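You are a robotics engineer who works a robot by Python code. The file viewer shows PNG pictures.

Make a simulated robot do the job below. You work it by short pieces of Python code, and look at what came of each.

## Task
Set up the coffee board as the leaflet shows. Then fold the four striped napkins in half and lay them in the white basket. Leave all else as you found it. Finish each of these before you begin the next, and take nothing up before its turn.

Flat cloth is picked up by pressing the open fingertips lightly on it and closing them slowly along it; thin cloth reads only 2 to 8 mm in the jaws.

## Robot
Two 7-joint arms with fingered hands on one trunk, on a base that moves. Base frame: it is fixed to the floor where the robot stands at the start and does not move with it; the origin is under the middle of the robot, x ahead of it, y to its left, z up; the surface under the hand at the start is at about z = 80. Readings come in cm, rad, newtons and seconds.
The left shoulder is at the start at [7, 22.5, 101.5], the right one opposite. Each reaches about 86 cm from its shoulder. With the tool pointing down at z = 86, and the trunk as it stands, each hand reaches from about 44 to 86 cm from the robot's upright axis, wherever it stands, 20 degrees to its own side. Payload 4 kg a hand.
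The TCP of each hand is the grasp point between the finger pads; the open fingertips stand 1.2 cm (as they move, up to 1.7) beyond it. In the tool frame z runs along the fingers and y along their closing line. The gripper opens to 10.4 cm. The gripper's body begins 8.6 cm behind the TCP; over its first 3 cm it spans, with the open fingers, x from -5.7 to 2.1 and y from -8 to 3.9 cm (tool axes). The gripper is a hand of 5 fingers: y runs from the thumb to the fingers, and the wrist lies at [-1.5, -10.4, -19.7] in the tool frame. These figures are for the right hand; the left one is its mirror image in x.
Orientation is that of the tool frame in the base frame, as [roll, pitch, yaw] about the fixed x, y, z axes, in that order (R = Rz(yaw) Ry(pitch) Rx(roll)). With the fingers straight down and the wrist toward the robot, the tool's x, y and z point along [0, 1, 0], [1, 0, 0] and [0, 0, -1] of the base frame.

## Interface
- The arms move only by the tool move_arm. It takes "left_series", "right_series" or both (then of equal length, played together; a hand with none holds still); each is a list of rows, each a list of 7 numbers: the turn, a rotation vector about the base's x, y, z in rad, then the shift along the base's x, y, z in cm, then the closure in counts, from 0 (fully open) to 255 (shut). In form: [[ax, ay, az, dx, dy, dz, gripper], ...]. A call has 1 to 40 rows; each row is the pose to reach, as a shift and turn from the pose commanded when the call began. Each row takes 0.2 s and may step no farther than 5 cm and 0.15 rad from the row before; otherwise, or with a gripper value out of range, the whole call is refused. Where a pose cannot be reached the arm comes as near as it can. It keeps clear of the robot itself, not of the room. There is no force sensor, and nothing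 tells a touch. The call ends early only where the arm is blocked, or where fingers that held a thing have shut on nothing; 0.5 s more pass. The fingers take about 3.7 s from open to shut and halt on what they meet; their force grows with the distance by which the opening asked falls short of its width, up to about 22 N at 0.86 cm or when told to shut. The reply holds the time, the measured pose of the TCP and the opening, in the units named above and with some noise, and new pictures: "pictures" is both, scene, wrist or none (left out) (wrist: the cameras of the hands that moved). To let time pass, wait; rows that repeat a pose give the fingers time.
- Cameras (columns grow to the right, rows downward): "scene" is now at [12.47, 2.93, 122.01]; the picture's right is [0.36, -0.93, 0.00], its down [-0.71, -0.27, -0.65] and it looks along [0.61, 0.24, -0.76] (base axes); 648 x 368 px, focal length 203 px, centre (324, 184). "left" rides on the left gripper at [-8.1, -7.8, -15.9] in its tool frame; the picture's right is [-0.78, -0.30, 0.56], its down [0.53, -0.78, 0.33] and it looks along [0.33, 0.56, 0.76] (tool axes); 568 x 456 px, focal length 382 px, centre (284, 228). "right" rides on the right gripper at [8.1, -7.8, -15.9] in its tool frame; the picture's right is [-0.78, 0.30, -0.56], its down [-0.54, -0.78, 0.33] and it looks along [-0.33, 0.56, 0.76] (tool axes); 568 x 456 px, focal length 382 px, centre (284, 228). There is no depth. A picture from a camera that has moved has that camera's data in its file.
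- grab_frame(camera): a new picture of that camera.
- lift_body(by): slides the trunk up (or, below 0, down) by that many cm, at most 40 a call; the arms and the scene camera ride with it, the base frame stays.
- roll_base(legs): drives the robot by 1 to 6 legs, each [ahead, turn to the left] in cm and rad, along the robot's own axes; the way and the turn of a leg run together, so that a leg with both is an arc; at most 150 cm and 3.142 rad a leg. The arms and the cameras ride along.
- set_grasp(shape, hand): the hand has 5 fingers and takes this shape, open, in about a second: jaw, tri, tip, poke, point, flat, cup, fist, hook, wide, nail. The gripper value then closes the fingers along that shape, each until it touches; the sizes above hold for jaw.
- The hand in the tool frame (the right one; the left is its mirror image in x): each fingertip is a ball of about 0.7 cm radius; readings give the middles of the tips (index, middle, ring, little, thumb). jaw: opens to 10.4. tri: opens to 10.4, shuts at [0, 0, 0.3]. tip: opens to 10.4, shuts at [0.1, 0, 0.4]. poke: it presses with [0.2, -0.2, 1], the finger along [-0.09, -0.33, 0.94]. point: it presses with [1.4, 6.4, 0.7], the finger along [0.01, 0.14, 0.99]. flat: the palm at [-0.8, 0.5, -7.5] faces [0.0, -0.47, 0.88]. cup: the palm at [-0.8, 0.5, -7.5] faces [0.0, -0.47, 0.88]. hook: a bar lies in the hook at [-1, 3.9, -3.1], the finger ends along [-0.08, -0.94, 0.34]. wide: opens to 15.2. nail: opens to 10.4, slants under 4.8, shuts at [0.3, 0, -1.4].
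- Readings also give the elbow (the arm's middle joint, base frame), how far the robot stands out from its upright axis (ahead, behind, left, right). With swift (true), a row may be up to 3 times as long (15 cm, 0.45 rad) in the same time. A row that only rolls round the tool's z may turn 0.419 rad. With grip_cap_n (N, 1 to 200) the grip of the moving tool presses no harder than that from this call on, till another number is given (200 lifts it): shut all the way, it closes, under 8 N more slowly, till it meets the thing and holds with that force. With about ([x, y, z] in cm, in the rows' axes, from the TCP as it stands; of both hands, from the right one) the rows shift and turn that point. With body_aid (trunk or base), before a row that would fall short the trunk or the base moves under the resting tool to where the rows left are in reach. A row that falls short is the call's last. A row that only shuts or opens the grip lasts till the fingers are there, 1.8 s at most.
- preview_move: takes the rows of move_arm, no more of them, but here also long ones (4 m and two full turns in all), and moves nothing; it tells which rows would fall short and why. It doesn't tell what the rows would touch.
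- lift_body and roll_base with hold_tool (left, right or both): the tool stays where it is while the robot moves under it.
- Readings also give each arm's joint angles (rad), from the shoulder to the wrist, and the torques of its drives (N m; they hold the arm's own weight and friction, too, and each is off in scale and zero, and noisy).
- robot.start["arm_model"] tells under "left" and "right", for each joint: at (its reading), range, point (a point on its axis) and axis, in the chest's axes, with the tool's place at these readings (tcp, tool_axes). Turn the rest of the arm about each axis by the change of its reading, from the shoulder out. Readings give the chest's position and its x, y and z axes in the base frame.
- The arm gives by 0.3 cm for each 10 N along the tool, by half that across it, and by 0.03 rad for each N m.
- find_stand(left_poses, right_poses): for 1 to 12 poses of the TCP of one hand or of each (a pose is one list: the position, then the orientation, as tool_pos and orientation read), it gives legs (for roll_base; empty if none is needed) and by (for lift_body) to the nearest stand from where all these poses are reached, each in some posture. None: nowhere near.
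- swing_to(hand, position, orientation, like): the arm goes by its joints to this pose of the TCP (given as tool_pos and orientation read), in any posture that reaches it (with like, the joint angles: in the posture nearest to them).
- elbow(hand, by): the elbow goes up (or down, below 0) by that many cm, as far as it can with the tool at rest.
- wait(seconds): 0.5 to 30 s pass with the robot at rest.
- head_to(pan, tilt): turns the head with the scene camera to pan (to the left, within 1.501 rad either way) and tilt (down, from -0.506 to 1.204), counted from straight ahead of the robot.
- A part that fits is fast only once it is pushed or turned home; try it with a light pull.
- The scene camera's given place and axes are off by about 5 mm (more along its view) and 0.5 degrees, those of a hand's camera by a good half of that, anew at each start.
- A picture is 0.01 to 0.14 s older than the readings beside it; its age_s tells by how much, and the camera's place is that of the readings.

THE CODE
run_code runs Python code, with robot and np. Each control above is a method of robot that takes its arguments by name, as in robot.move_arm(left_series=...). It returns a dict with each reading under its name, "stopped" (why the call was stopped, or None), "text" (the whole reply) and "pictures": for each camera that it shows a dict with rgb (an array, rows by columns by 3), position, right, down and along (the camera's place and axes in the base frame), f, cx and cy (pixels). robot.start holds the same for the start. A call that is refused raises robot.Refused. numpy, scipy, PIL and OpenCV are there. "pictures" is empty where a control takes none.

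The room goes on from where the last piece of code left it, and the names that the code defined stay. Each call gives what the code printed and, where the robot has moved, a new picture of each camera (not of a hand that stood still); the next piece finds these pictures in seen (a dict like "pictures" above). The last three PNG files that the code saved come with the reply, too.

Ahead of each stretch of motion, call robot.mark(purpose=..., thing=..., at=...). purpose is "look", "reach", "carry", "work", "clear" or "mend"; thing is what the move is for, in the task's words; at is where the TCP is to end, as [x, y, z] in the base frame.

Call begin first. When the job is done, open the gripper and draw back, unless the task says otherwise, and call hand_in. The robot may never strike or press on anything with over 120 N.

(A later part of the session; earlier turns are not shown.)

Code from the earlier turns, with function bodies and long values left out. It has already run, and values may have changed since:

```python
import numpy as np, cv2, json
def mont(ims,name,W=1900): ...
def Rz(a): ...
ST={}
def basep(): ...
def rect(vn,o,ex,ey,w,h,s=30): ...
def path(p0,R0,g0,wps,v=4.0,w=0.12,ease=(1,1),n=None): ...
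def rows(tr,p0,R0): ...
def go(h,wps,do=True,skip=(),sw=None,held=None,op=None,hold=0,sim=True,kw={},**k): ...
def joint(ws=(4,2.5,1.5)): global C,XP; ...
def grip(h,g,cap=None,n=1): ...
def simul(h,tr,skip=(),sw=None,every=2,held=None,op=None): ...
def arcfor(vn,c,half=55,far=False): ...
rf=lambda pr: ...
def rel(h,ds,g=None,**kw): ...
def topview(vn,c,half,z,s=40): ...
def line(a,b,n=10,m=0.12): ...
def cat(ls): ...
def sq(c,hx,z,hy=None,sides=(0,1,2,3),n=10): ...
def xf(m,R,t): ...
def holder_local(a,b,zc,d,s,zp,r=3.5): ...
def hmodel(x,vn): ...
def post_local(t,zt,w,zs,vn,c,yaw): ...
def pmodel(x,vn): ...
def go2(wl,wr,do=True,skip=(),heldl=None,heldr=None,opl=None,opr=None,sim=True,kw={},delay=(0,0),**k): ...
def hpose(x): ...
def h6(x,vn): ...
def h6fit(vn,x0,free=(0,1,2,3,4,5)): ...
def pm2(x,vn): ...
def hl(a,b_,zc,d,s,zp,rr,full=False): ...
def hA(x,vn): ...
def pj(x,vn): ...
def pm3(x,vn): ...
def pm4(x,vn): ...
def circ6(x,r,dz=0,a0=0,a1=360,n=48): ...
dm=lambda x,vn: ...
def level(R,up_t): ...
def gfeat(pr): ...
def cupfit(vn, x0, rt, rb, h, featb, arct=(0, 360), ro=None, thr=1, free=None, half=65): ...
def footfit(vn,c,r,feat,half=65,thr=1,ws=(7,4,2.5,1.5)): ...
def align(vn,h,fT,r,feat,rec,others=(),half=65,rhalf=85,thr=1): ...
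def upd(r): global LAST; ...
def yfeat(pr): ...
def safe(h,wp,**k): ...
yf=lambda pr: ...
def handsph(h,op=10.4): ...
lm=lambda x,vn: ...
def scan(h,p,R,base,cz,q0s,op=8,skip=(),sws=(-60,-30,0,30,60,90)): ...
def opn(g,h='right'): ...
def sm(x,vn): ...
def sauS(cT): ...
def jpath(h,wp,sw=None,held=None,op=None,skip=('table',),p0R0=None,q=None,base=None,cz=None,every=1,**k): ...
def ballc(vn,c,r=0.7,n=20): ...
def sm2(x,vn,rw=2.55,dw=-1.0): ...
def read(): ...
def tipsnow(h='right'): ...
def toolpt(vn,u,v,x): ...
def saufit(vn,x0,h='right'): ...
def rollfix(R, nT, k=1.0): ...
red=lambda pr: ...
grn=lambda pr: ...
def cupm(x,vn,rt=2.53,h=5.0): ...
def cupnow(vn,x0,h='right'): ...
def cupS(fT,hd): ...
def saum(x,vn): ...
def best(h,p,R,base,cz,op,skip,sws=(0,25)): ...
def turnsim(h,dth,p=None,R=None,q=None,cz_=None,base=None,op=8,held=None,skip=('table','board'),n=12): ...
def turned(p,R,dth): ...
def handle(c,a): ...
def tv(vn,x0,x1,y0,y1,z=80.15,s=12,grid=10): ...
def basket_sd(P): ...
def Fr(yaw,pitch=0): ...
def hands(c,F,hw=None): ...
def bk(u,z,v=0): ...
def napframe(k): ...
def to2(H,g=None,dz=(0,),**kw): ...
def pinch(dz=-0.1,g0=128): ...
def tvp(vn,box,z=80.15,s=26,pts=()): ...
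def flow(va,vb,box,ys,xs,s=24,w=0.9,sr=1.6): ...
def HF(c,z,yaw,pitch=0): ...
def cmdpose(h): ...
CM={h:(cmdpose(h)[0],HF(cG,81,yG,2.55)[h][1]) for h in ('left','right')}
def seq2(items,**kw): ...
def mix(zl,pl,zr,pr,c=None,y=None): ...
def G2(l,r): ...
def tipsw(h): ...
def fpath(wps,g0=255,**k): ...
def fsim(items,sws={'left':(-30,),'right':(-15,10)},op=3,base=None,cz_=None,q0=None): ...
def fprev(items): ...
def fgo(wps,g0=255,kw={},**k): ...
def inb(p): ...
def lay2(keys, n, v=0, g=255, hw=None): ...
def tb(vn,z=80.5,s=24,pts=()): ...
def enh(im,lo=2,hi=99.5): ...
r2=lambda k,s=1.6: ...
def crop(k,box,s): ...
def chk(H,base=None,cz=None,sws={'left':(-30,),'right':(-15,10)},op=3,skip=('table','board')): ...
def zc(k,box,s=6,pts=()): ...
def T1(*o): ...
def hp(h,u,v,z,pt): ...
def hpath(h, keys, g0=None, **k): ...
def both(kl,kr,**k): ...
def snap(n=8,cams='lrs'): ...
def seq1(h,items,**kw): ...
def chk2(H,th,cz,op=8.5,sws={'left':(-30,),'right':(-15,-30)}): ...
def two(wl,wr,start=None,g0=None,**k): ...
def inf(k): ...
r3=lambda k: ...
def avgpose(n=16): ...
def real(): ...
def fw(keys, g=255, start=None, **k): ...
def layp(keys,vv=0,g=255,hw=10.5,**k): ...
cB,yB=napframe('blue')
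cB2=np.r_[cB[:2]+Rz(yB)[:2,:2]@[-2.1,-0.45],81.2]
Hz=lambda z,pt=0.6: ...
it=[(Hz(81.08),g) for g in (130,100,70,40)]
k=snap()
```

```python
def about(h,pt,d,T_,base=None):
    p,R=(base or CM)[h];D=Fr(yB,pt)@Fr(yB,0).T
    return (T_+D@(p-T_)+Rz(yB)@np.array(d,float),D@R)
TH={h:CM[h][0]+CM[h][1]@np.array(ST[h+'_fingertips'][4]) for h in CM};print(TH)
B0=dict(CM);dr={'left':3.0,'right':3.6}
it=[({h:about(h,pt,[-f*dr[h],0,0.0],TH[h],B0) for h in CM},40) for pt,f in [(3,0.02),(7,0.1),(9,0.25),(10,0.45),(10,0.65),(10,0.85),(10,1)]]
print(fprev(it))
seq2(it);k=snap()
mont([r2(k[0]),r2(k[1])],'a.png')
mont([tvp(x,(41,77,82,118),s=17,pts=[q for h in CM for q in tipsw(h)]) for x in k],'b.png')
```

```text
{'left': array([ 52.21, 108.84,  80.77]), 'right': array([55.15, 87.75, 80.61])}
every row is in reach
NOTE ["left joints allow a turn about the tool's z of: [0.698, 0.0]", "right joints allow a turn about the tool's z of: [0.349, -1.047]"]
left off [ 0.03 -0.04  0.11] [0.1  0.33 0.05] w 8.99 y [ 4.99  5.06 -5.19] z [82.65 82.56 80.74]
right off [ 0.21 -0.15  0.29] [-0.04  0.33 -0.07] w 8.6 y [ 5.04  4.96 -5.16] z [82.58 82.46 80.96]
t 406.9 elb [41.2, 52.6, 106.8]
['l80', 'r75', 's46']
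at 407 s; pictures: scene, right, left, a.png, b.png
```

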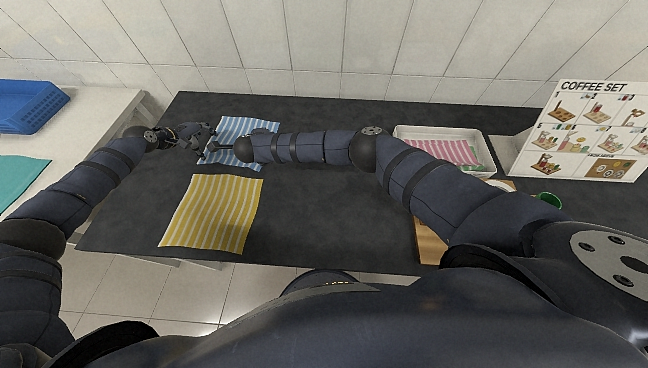

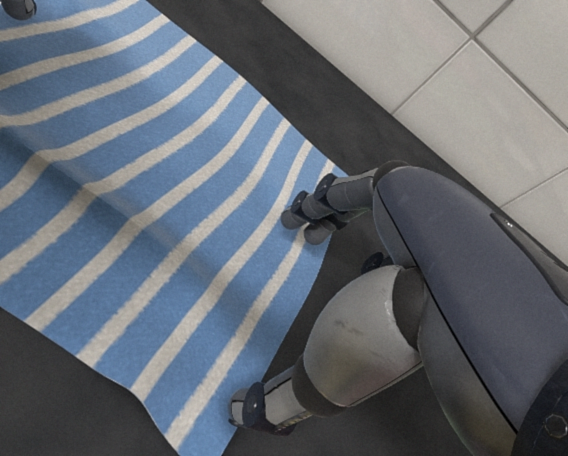

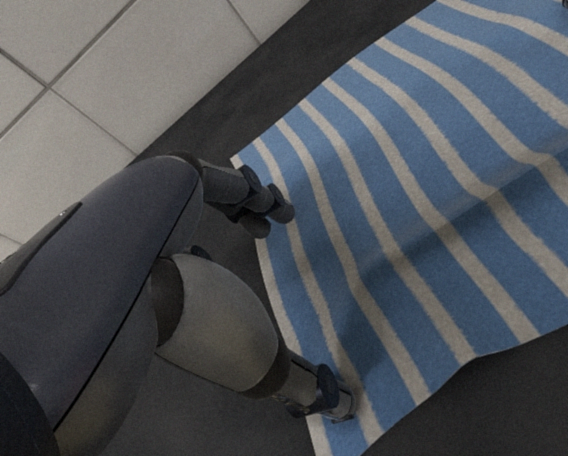

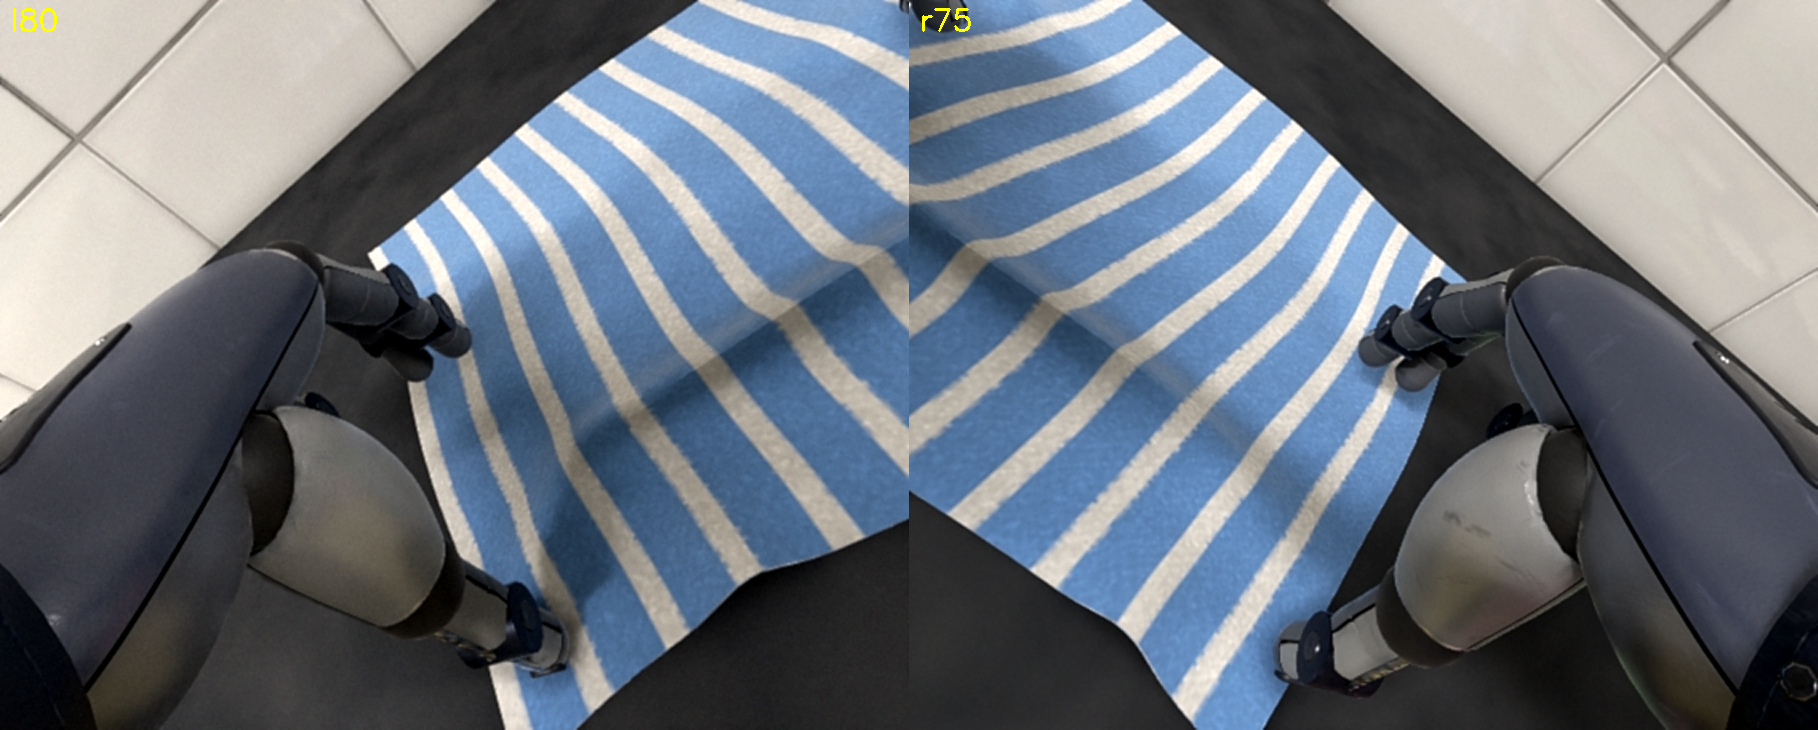

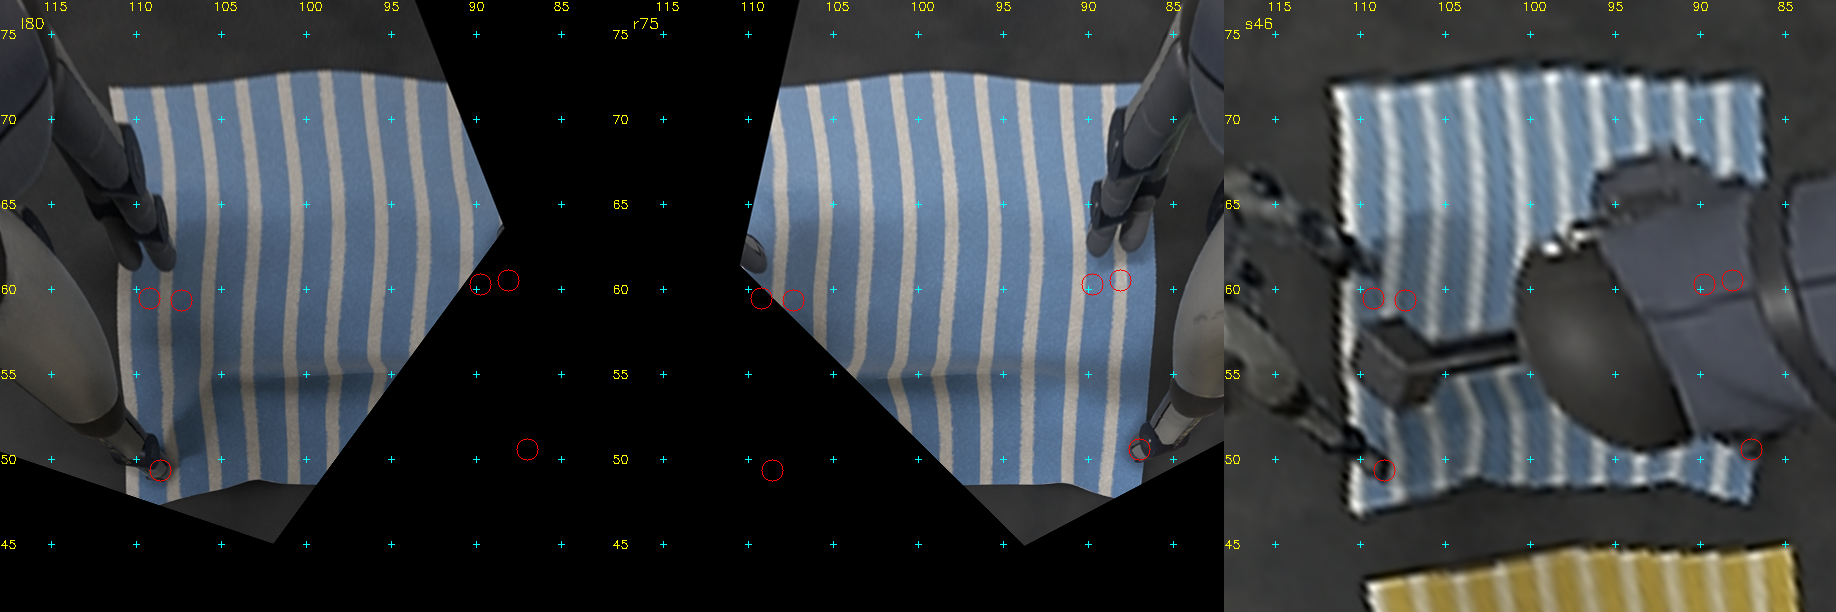

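```python
cB3=np.array([60.05,98.6,81.2]);yB3=0.015
robot.mark(purpose='reach',thing='blue napkin',at=[float(x) for x in cB3])
Hz=lambda z,pt=0.4:hands(np.r_[cB3[:2],z],Fr(yB3,pt),10.2)
Hu={h:(CM[h][0]+[0.2,0,1.2],CM[h][1]) for h in CM};Ha=Hz(82.8,1)
it=two([(*Hu['left'],50),(*Ha['left'],116)],[(*Hu['right'],50),(*Ha['right'],116)],v=2.0,w=0.06)
it+=[(Hz(82.1),116),(Hz(81.5),116),(Hz(81.2),116),(Hz(81.08),116)]+[(Hz(81.08),g) for g in (131,146,161,176,191)]
t=fprev(it);print(len(it),t);assert 'every row is in reach' in t
seq2(it);k=snap()
mont([r2(k[0]),r2(k[1])],'a.png')
mont([tvp(x,(41,77,82,118),s=17,pts=[q for h in CM for q in tipsw(h)]) for x in k],'b.png')
```

```text
15 every row is in reach
NOTE ["left joints allow a turn about the tool's z of: [0.0, 0.0]", "right joints allow a turn about the tool's z of: [0.175, -0.873]", 'stopped in row 15 (left hand): the held thing left the tool; the commanded pose is now the measured one']
stop stopped in row 15 (left hand): the held thing left the tool; the commanded pose is now the measured one 2.76 2.76
left off [-0.17 -0.05  0.22] [0.09 0.01 0.14] w 2.76 y [ 2.01  1.99 -2.27] z [81.12 80.83 80.97]
right off [-0.08 -0.04  0.21] [-0.15  0.06 -0.17] w 2.76 y [ 1.98  1.99 -2.13] z [81.04 80.85 80.97]
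t 412.2 elb [39.7, 55.7, 108.1]
['l81', 'r76', 's47']
at 412 s; pictures: scene, right, left, a.png, b.png
```

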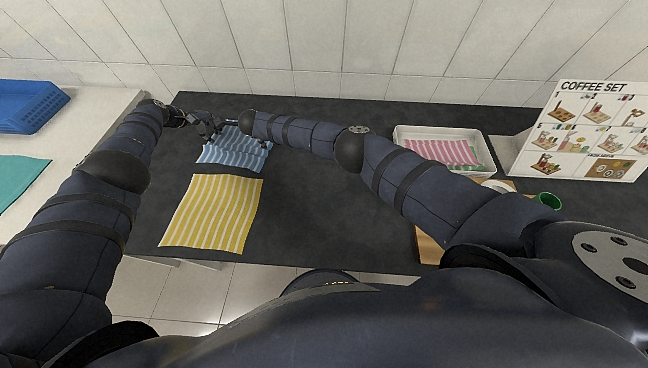

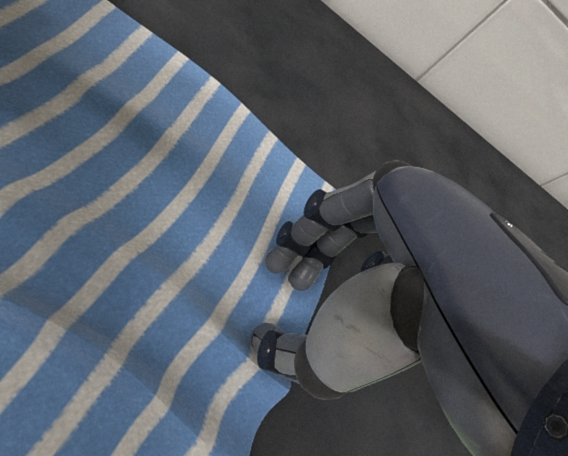

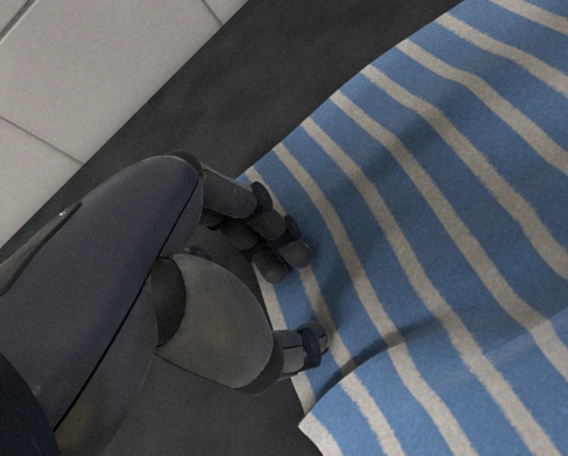

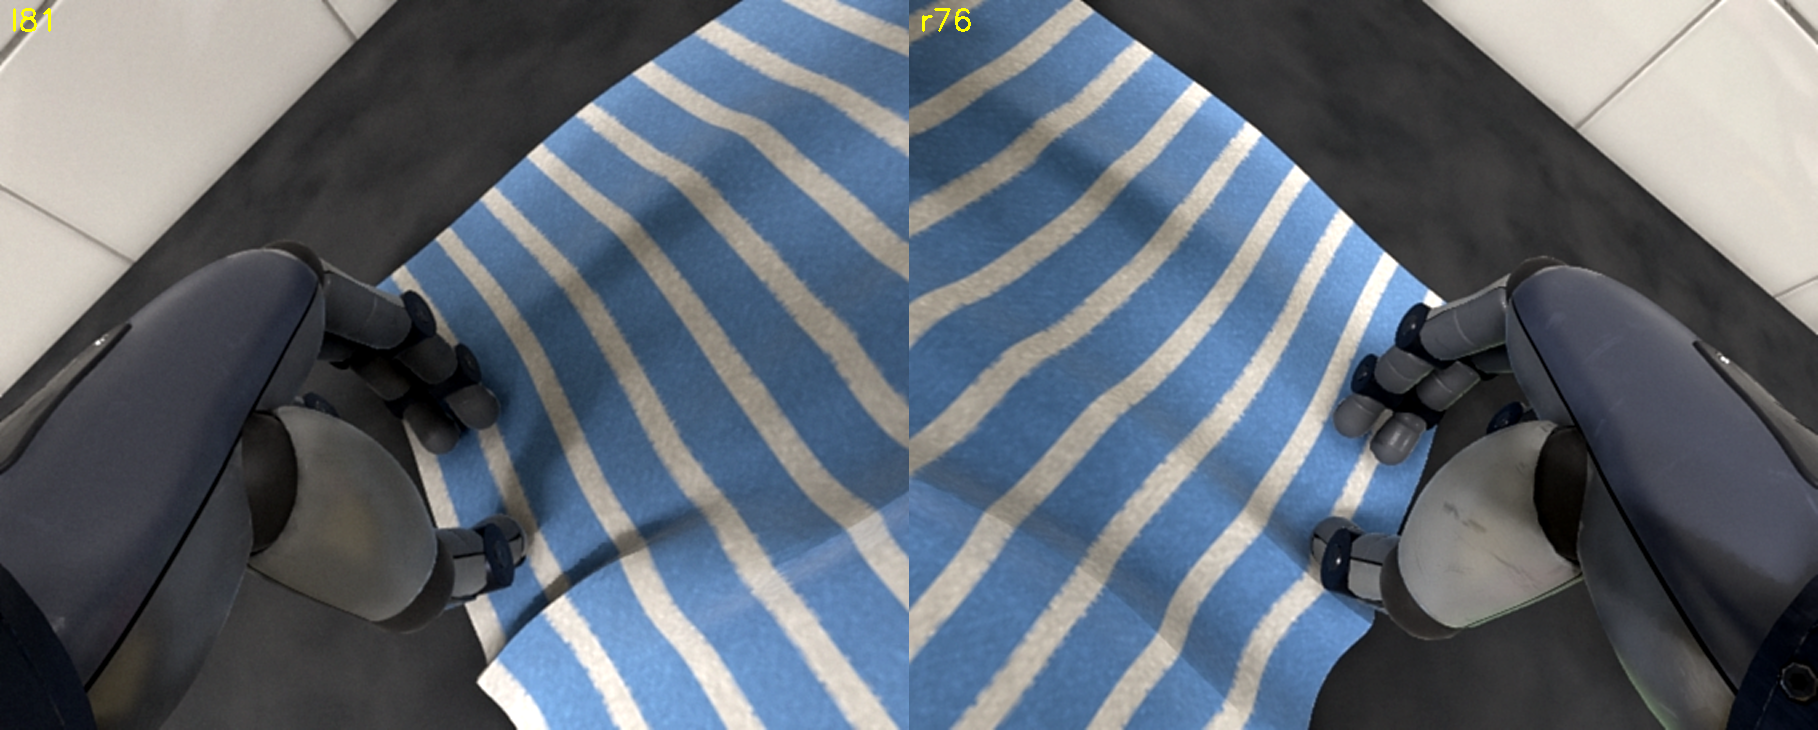

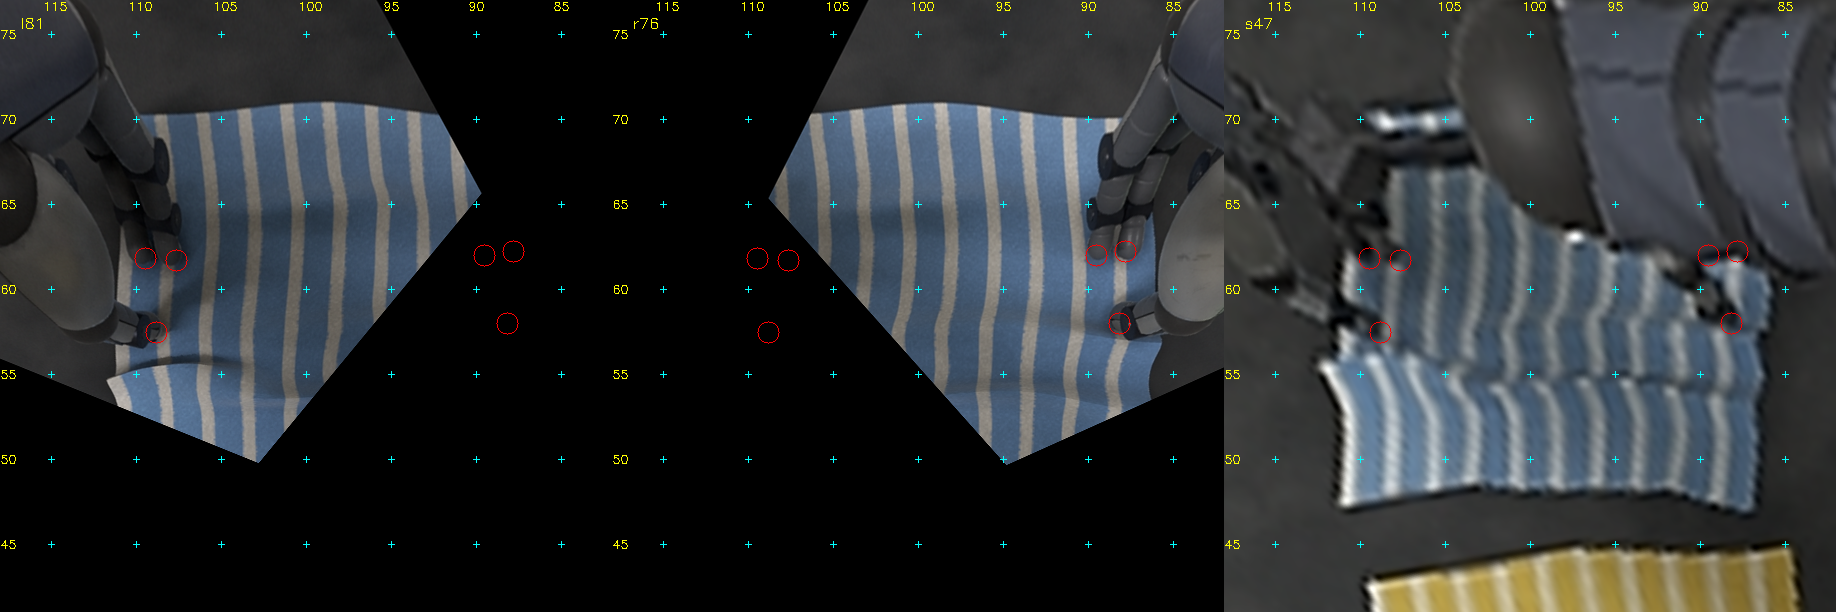

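```python
robot.mark(purpose='mend',thing='blue napkin',at=[61.4,98.6,81.2])
span=lambda g:9.63-0.0402*(g-55)
def Ht(g,dz=0,xf=62.25,dth=0.22,c=cB3,y=yB3):
    s=max(span(g),1.6);pt=min(np.degrees(np.arcsin(dth/s)),4.5)
    return hands([xf-s/2,c[1],81.08+dz],Fr(y,pt),10.2)
it=[({h:(CM[h][0]+[0,0,0.7],CM[h][1]) for h in CM},191),(Ht(165,1.8),165),(Ht(138,2.0),138),(Ht(138,1.1),138),(Ht(138,0.4),138),(Ht(138,0.1),138),(Ht(138),138)]
for g in (147,156,165,174,183,192,201): it+=[(Ht(g),g)]*2
t=fprev(it);print(len(it),t);assert 'every row is in reach' in t
seq2(it);k=snap()
mont([r2(k[0]),r2(k[1])],'a.png')
mont([tvp(x,(41,77,82,118),s=17,pts=[q for h in CM for q in tipsw(h)]) for x in k],'b.png')
```

```text
21 every row is in reach
NOTE ["left joints allow a turn about the tool's z of: [0.0, 0.0]", "right joints allow a turn about the tool's z of: [0.175, -0.873]"]
left off [ 0.03 -0.09  0.09] [-0.05  0.05  0.04] w 2.14 y [ 1.62  1.62 -1.31] z [81.05 80.89 80.98]
right off [ 0.09 -0.03  0.15] [ 0.02  0.34 -0.05] w 1.79 y [ 1.41  1.59 -1.21] z [81.09 81.02 80.98]
t 416.9 elb [39.6, 55.5, 107.7]
['l82', 'r77', 's48']
at 417 s; pictures: scene, right, left, a.png, b.png
```

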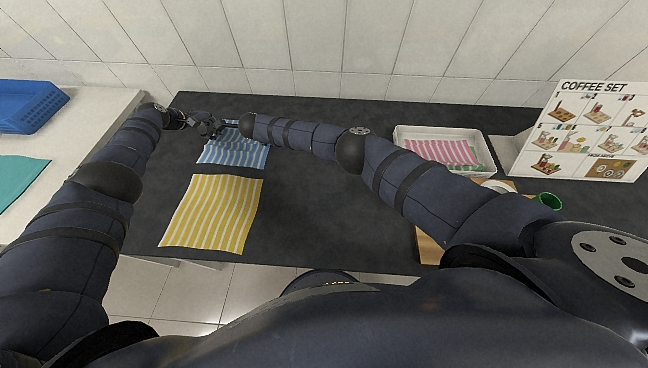

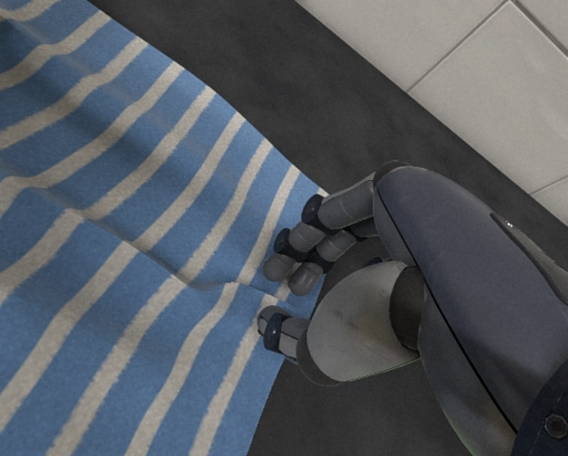

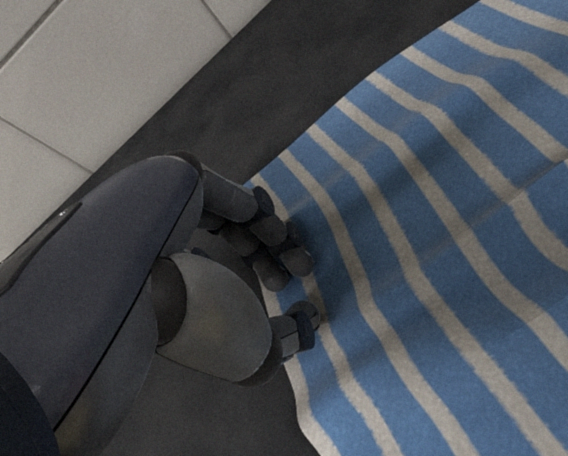

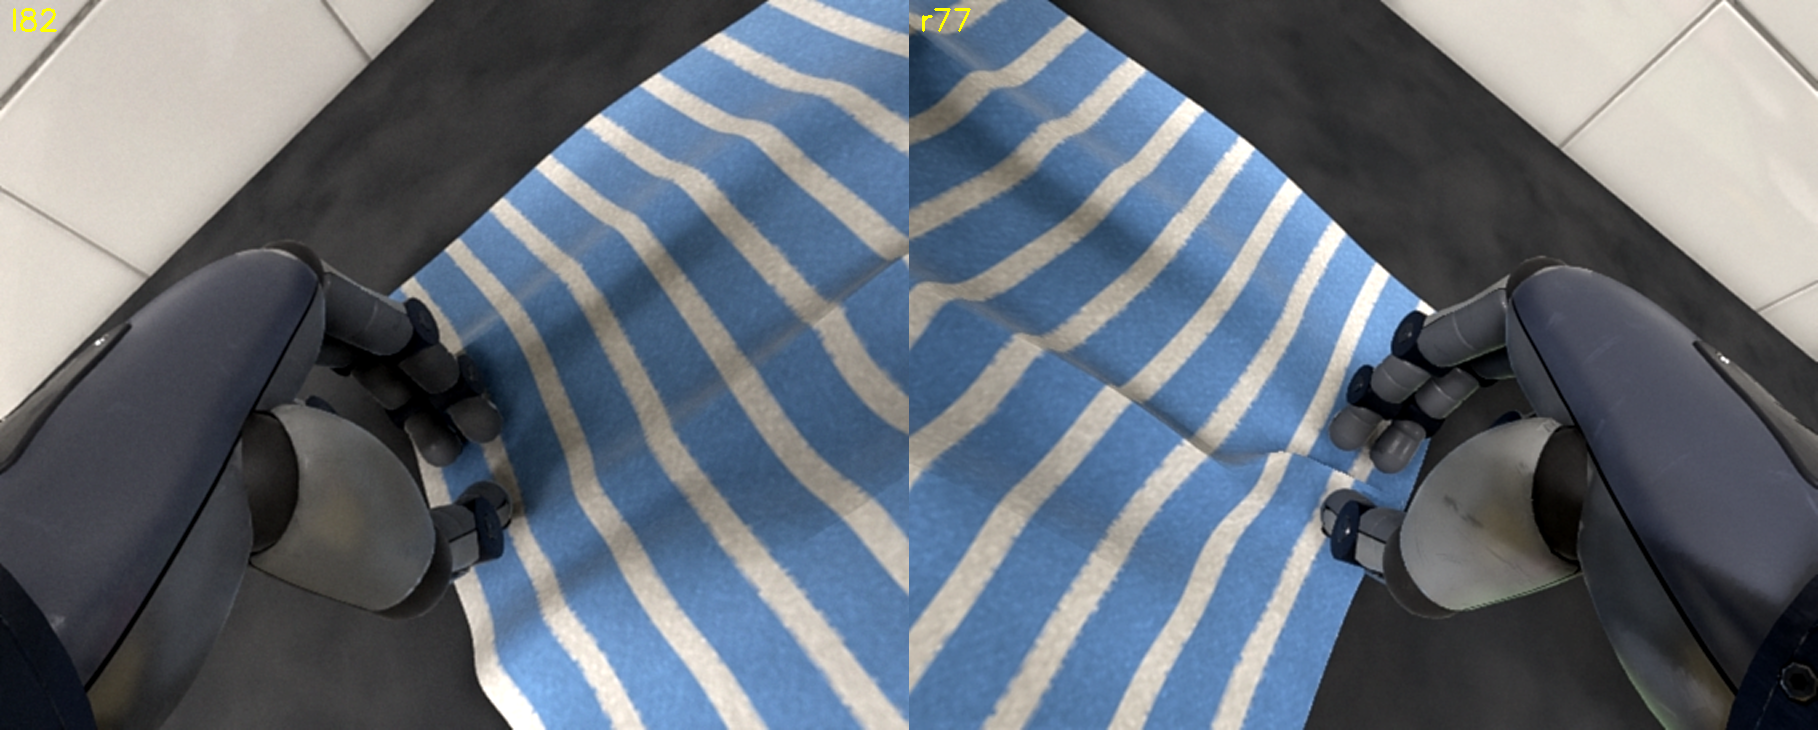

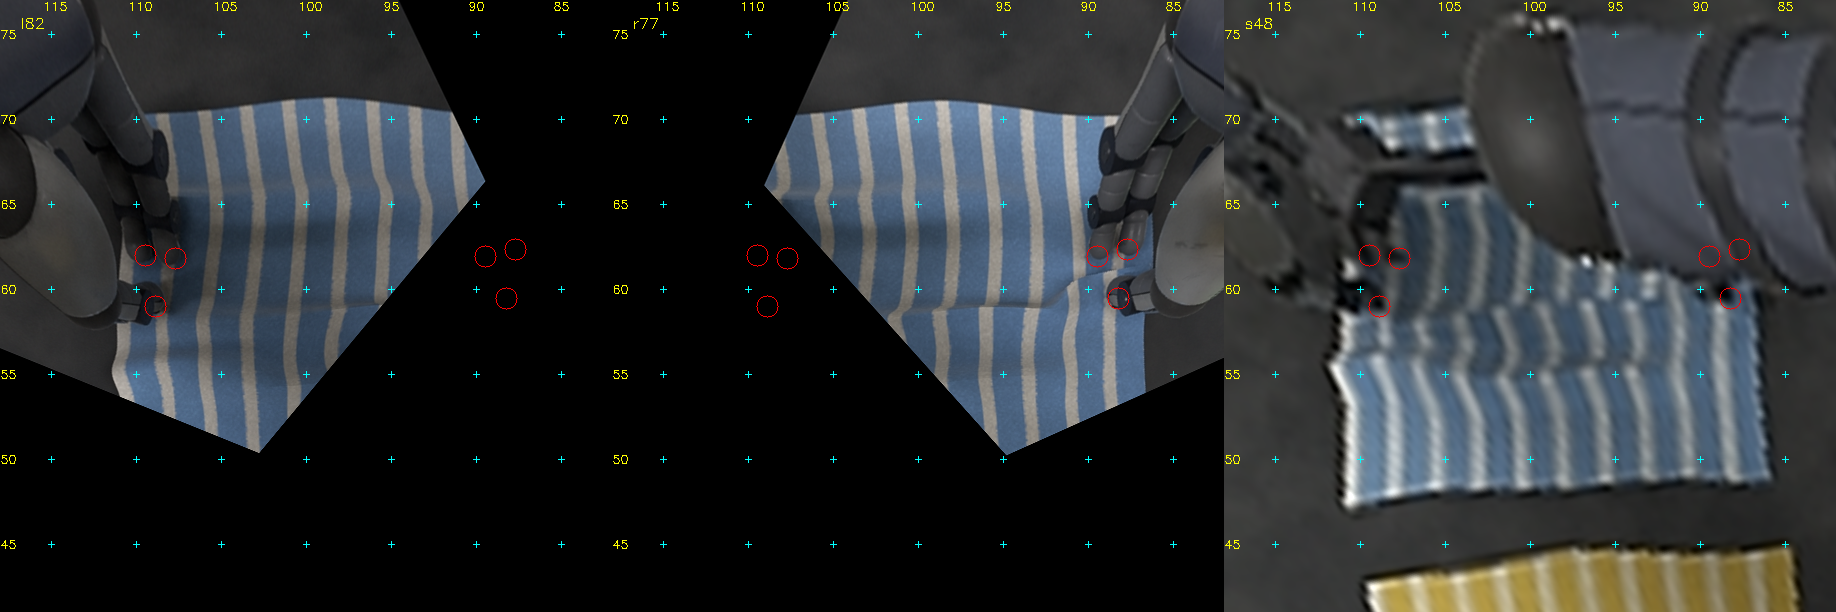

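```python
L0=CM['left'];La=hands([59.3,98.6,83.2],Fr(yB3,0.6),10.2)['left']
trl=path(*L0,201,[(L0[0]+[0,0,1.0],None,190),(*La,70)],n=6)
seqR=[(Ht(210)['right'],210),(Ht(222)['right'],222),(Ht(236)['right'],236),(Ht(245)['right'],255),(Ht(245)['right'],255),(Ht(245)['right'],255)]
it=[({'left':a[:2],'right':b[0]},{'left':int(a[2]),'right':b[1]}) for a,b in zip(trl,seqR)]
Rb=hands([60.8,98.9,85.5],Fr(yB3,1),10.2)['right']
it+=[({'left':La,'right':b[:2]},{'left':70,'right':255}) for b in path(*seqR[-1][0],255,[(*Rb,255)],v=1.5)]
t=fprev(it);print(len(it),t);assert 'every row is in reach' in t
seq2(it);k=snap()
mont([r2(k[0]),r2(k[1])],'a.png')
mont([tvp(x,(41,77,82,118),s=17,pts=[q for h in CM for q in tipsw(h)]) for x in k],'b.png')
```

```text
11 every row is in reach
NOTE ["left joints allow a turn about the tool's z of: [0.0, -1.571]", "right joints allow a turn about the tool's z of: [0.175, -1.396]"]
left off [0.06 0.   0.02] [-0.06 -0.12  0.12] w 7.61 y [ 4.39  4.54 -4.61] z [82.98 82.77 82.89]
right off [ 0.09 -0.05  0.05] [-0.31 -0.05 -0.06] w 0.87 y [ 0.98  0.82 -0.1 ] z [85.37 85.27 85.55]
t 419.7 elb [40.8, 55.2, 109.5]
['l83', 'r78', 's49']
at 420 s; pictures: scene, right, left, a.png, b.png
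```

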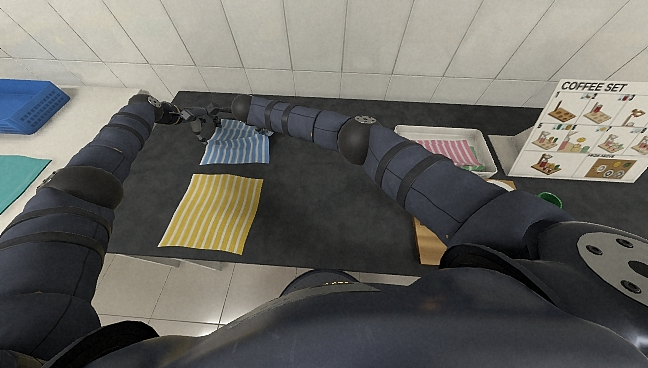

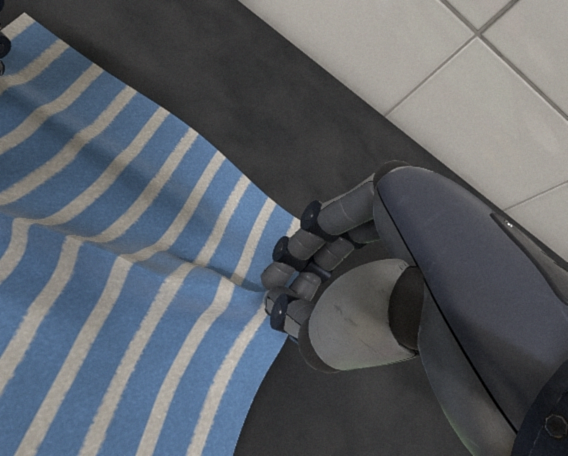

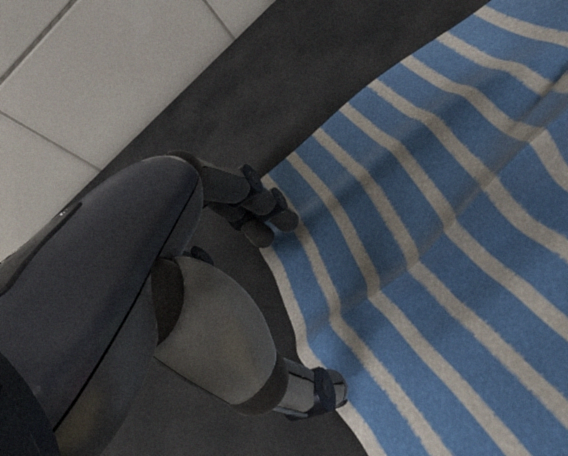

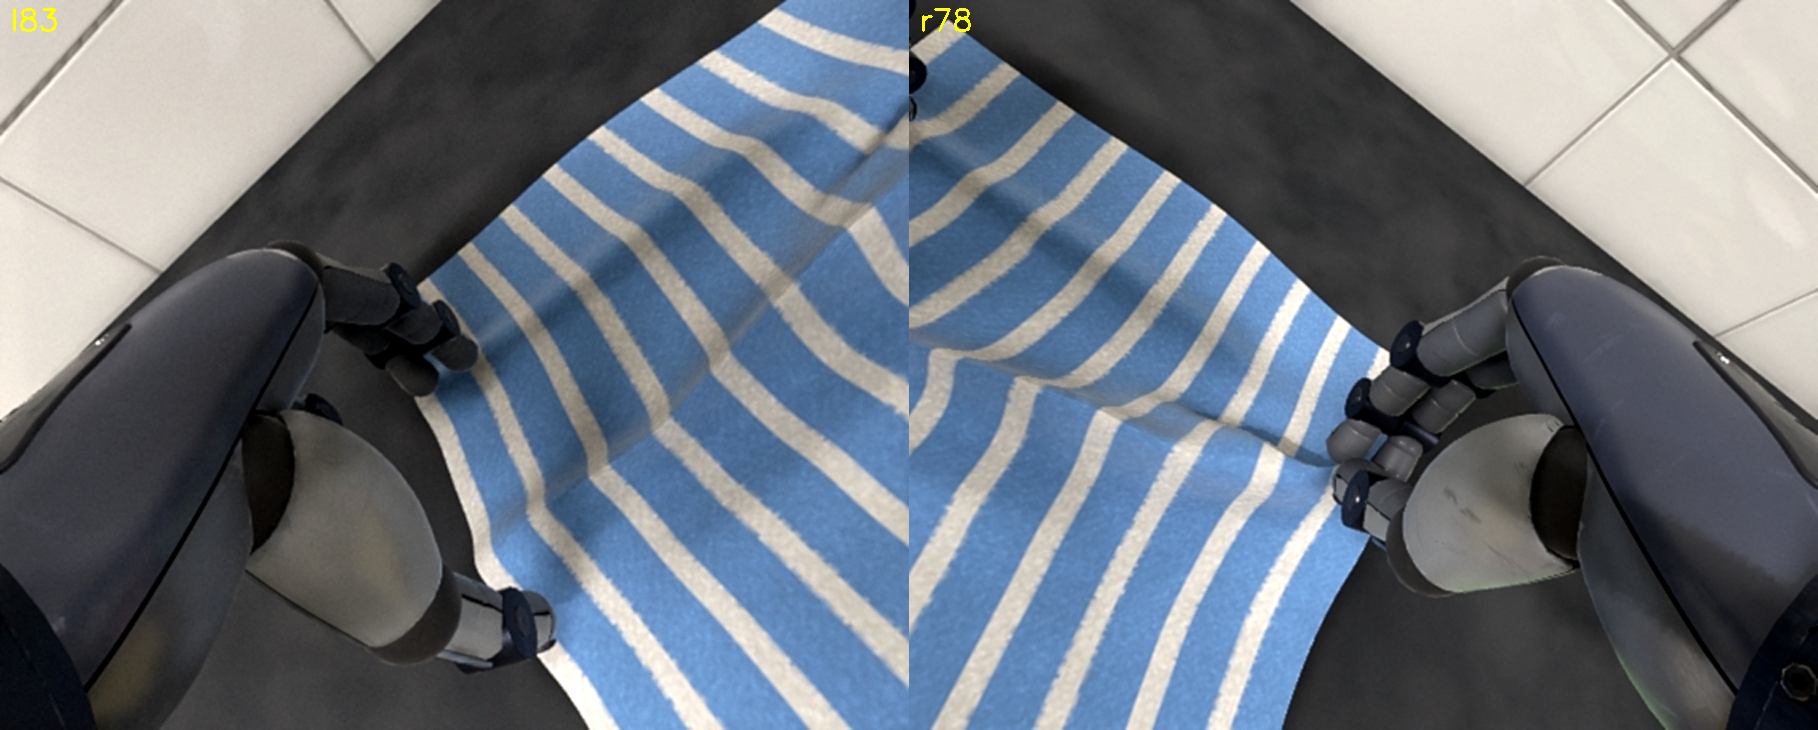

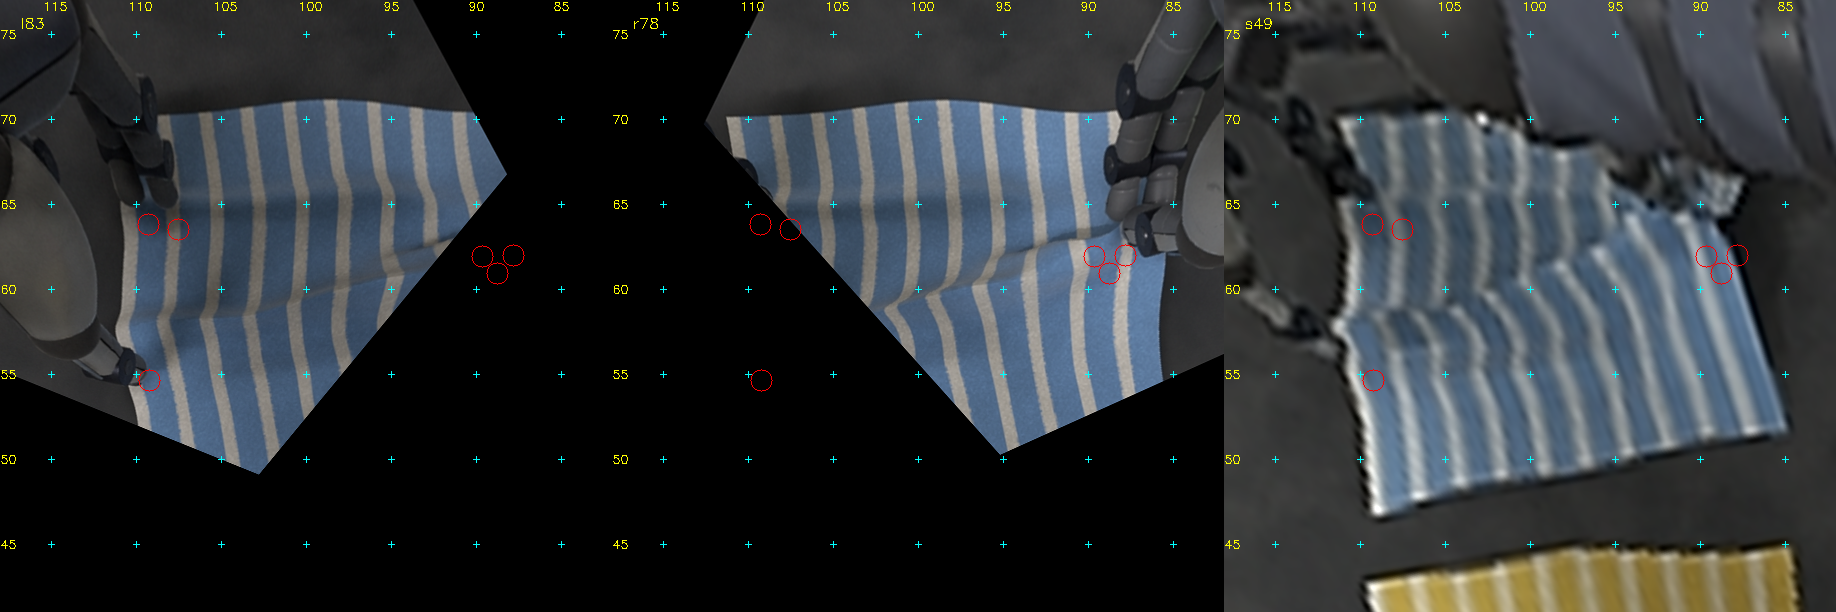

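```python
robot.mark(purpose='reach',thing='blue napkin',at=[58.6,108.3,81.2])
def HL(z,g,pt=1.0): return ({'left':hands([58.8,98.1,z],Fr(yB3,pt),10.2)['left'],'right':CM['right']},{'left':g,'right':255})
it=[HL(82.7,80),HL(81.9,85),HL(81.35,85),HL(81.1,85)]+[HL(81.08,g) for g in (100,115,130,145,160,175,190)]
seq1('left',it);k=snap()
mont([r2(k[0]),r2(k[1])],'a.png')
mont([tvp(x,(41,77,82,118),s=17,pts=[q for h in CM for q in tipsw(h)]) for x in k],'b.png')
```

```text
NOTE ["left joints allow a turn about the tool's z of: [0.0, -1.571]"]
left off [ 0.05 -0.01  0.14] [-0.01  0.22  0.12] w 2.23 t 423.8
['l84', 'r79', 's50']
at 424 s; pictures: scene, right, left, a.png, b.png
```

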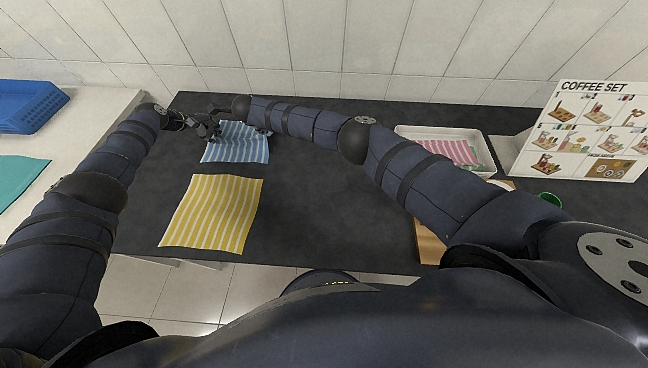

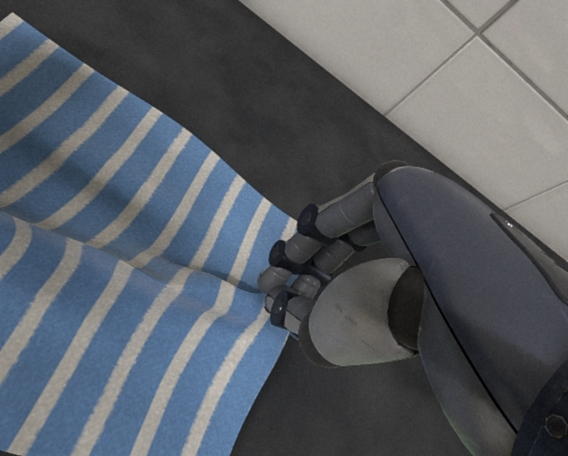

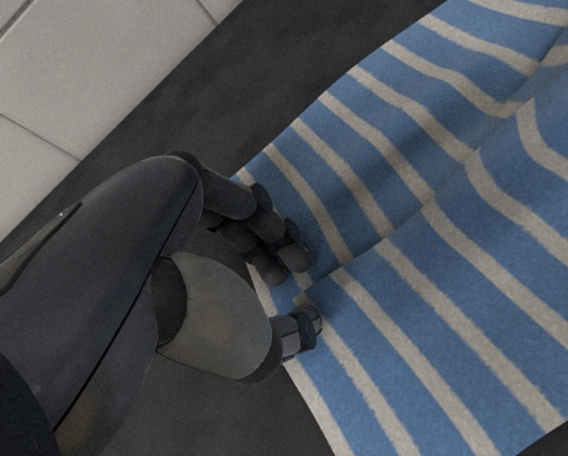

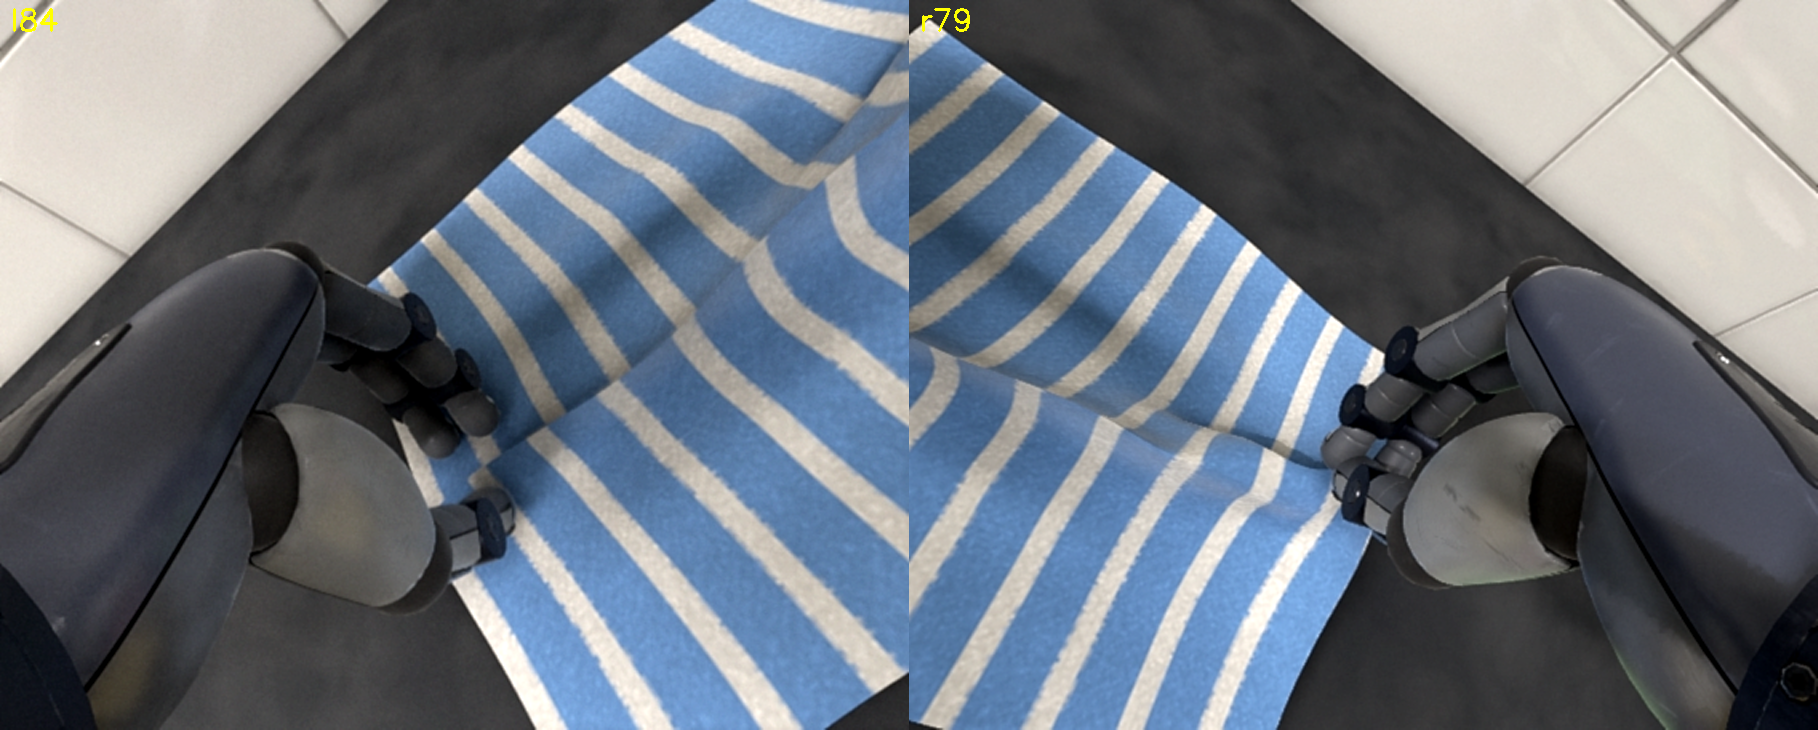

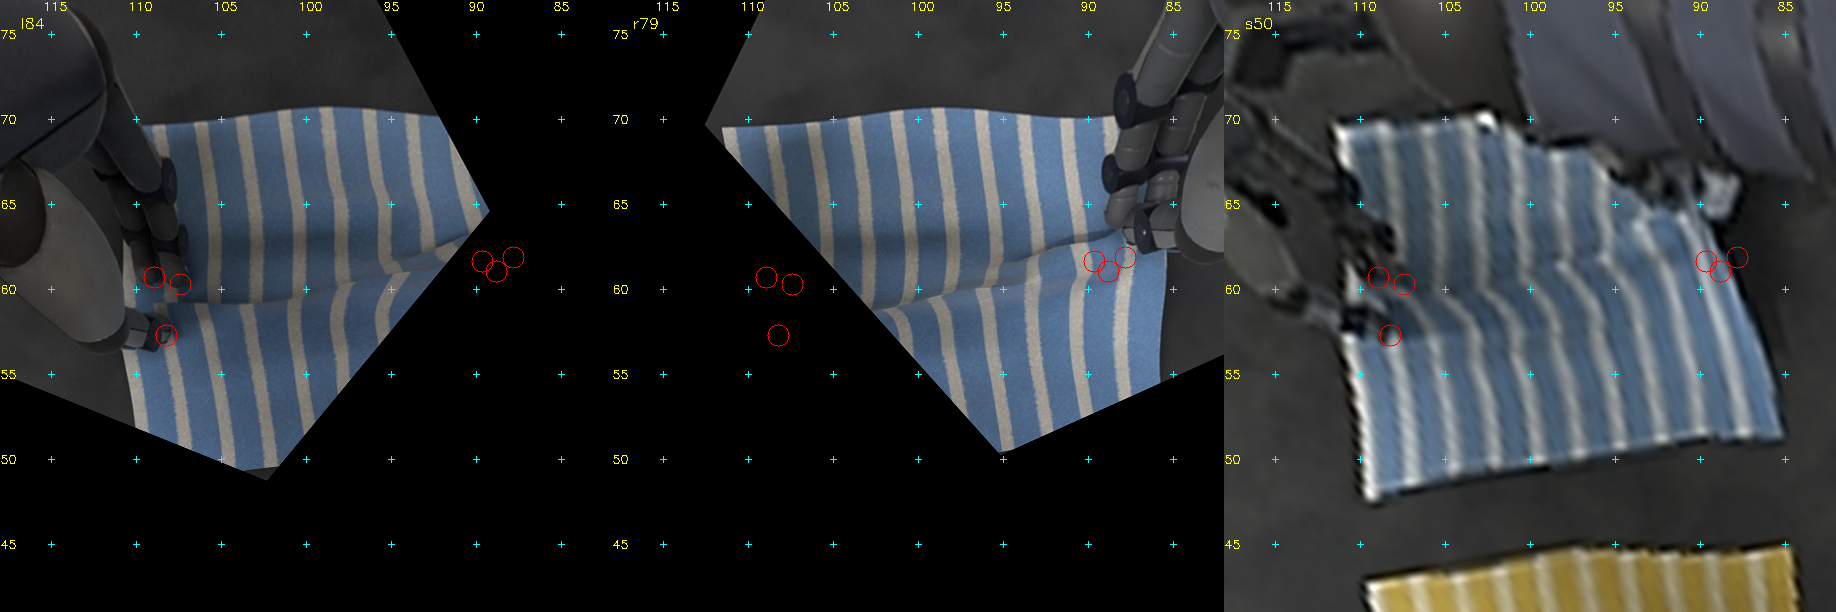

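```python
it=[HL(81.08,g) for g in (205,220,255)]
seq1('left',it);k=snap()
print([ST[h+'_gripper_width'] for h in CM],[ST[h+'_fingertips'] for h in CM])
mont([zc(k[0],(220,230,380,380),5),zc(k[1],(200,230,360,380),5)],'a.png')
mont([tvp(x,(41,77,82,118),s=17,pts=[q for h in CM for q in tipsw(h)]) for x in k],'b.png')
```

```text
NOTE ["left joints allow a turn about the tool's z of: [0.0, -1.571]"]
left off [-0.04  0.01 -0.01] [-0.06  0.28  0.12] w 1.01 t 425.4
['l85', 'r80', 's51']
[1.01, 0.46] [[[-0.82, 0.96, 0.32], [0.94, 1.03, 0.26], [2.5, -0.74, -6.12], [3.59, -0.76, -6.57], [-0.14, -0.29, -0.03]], [[0.86, 0.71, 0.32], [-0.97, 0.73, 0.23], [-2.48, -0.46, -6.5], [-3.71, -0.57, -7.08], [0.09, 0.02, 0.05]]]
at 426 s; pictures: scene, left, a.png, b.png
```

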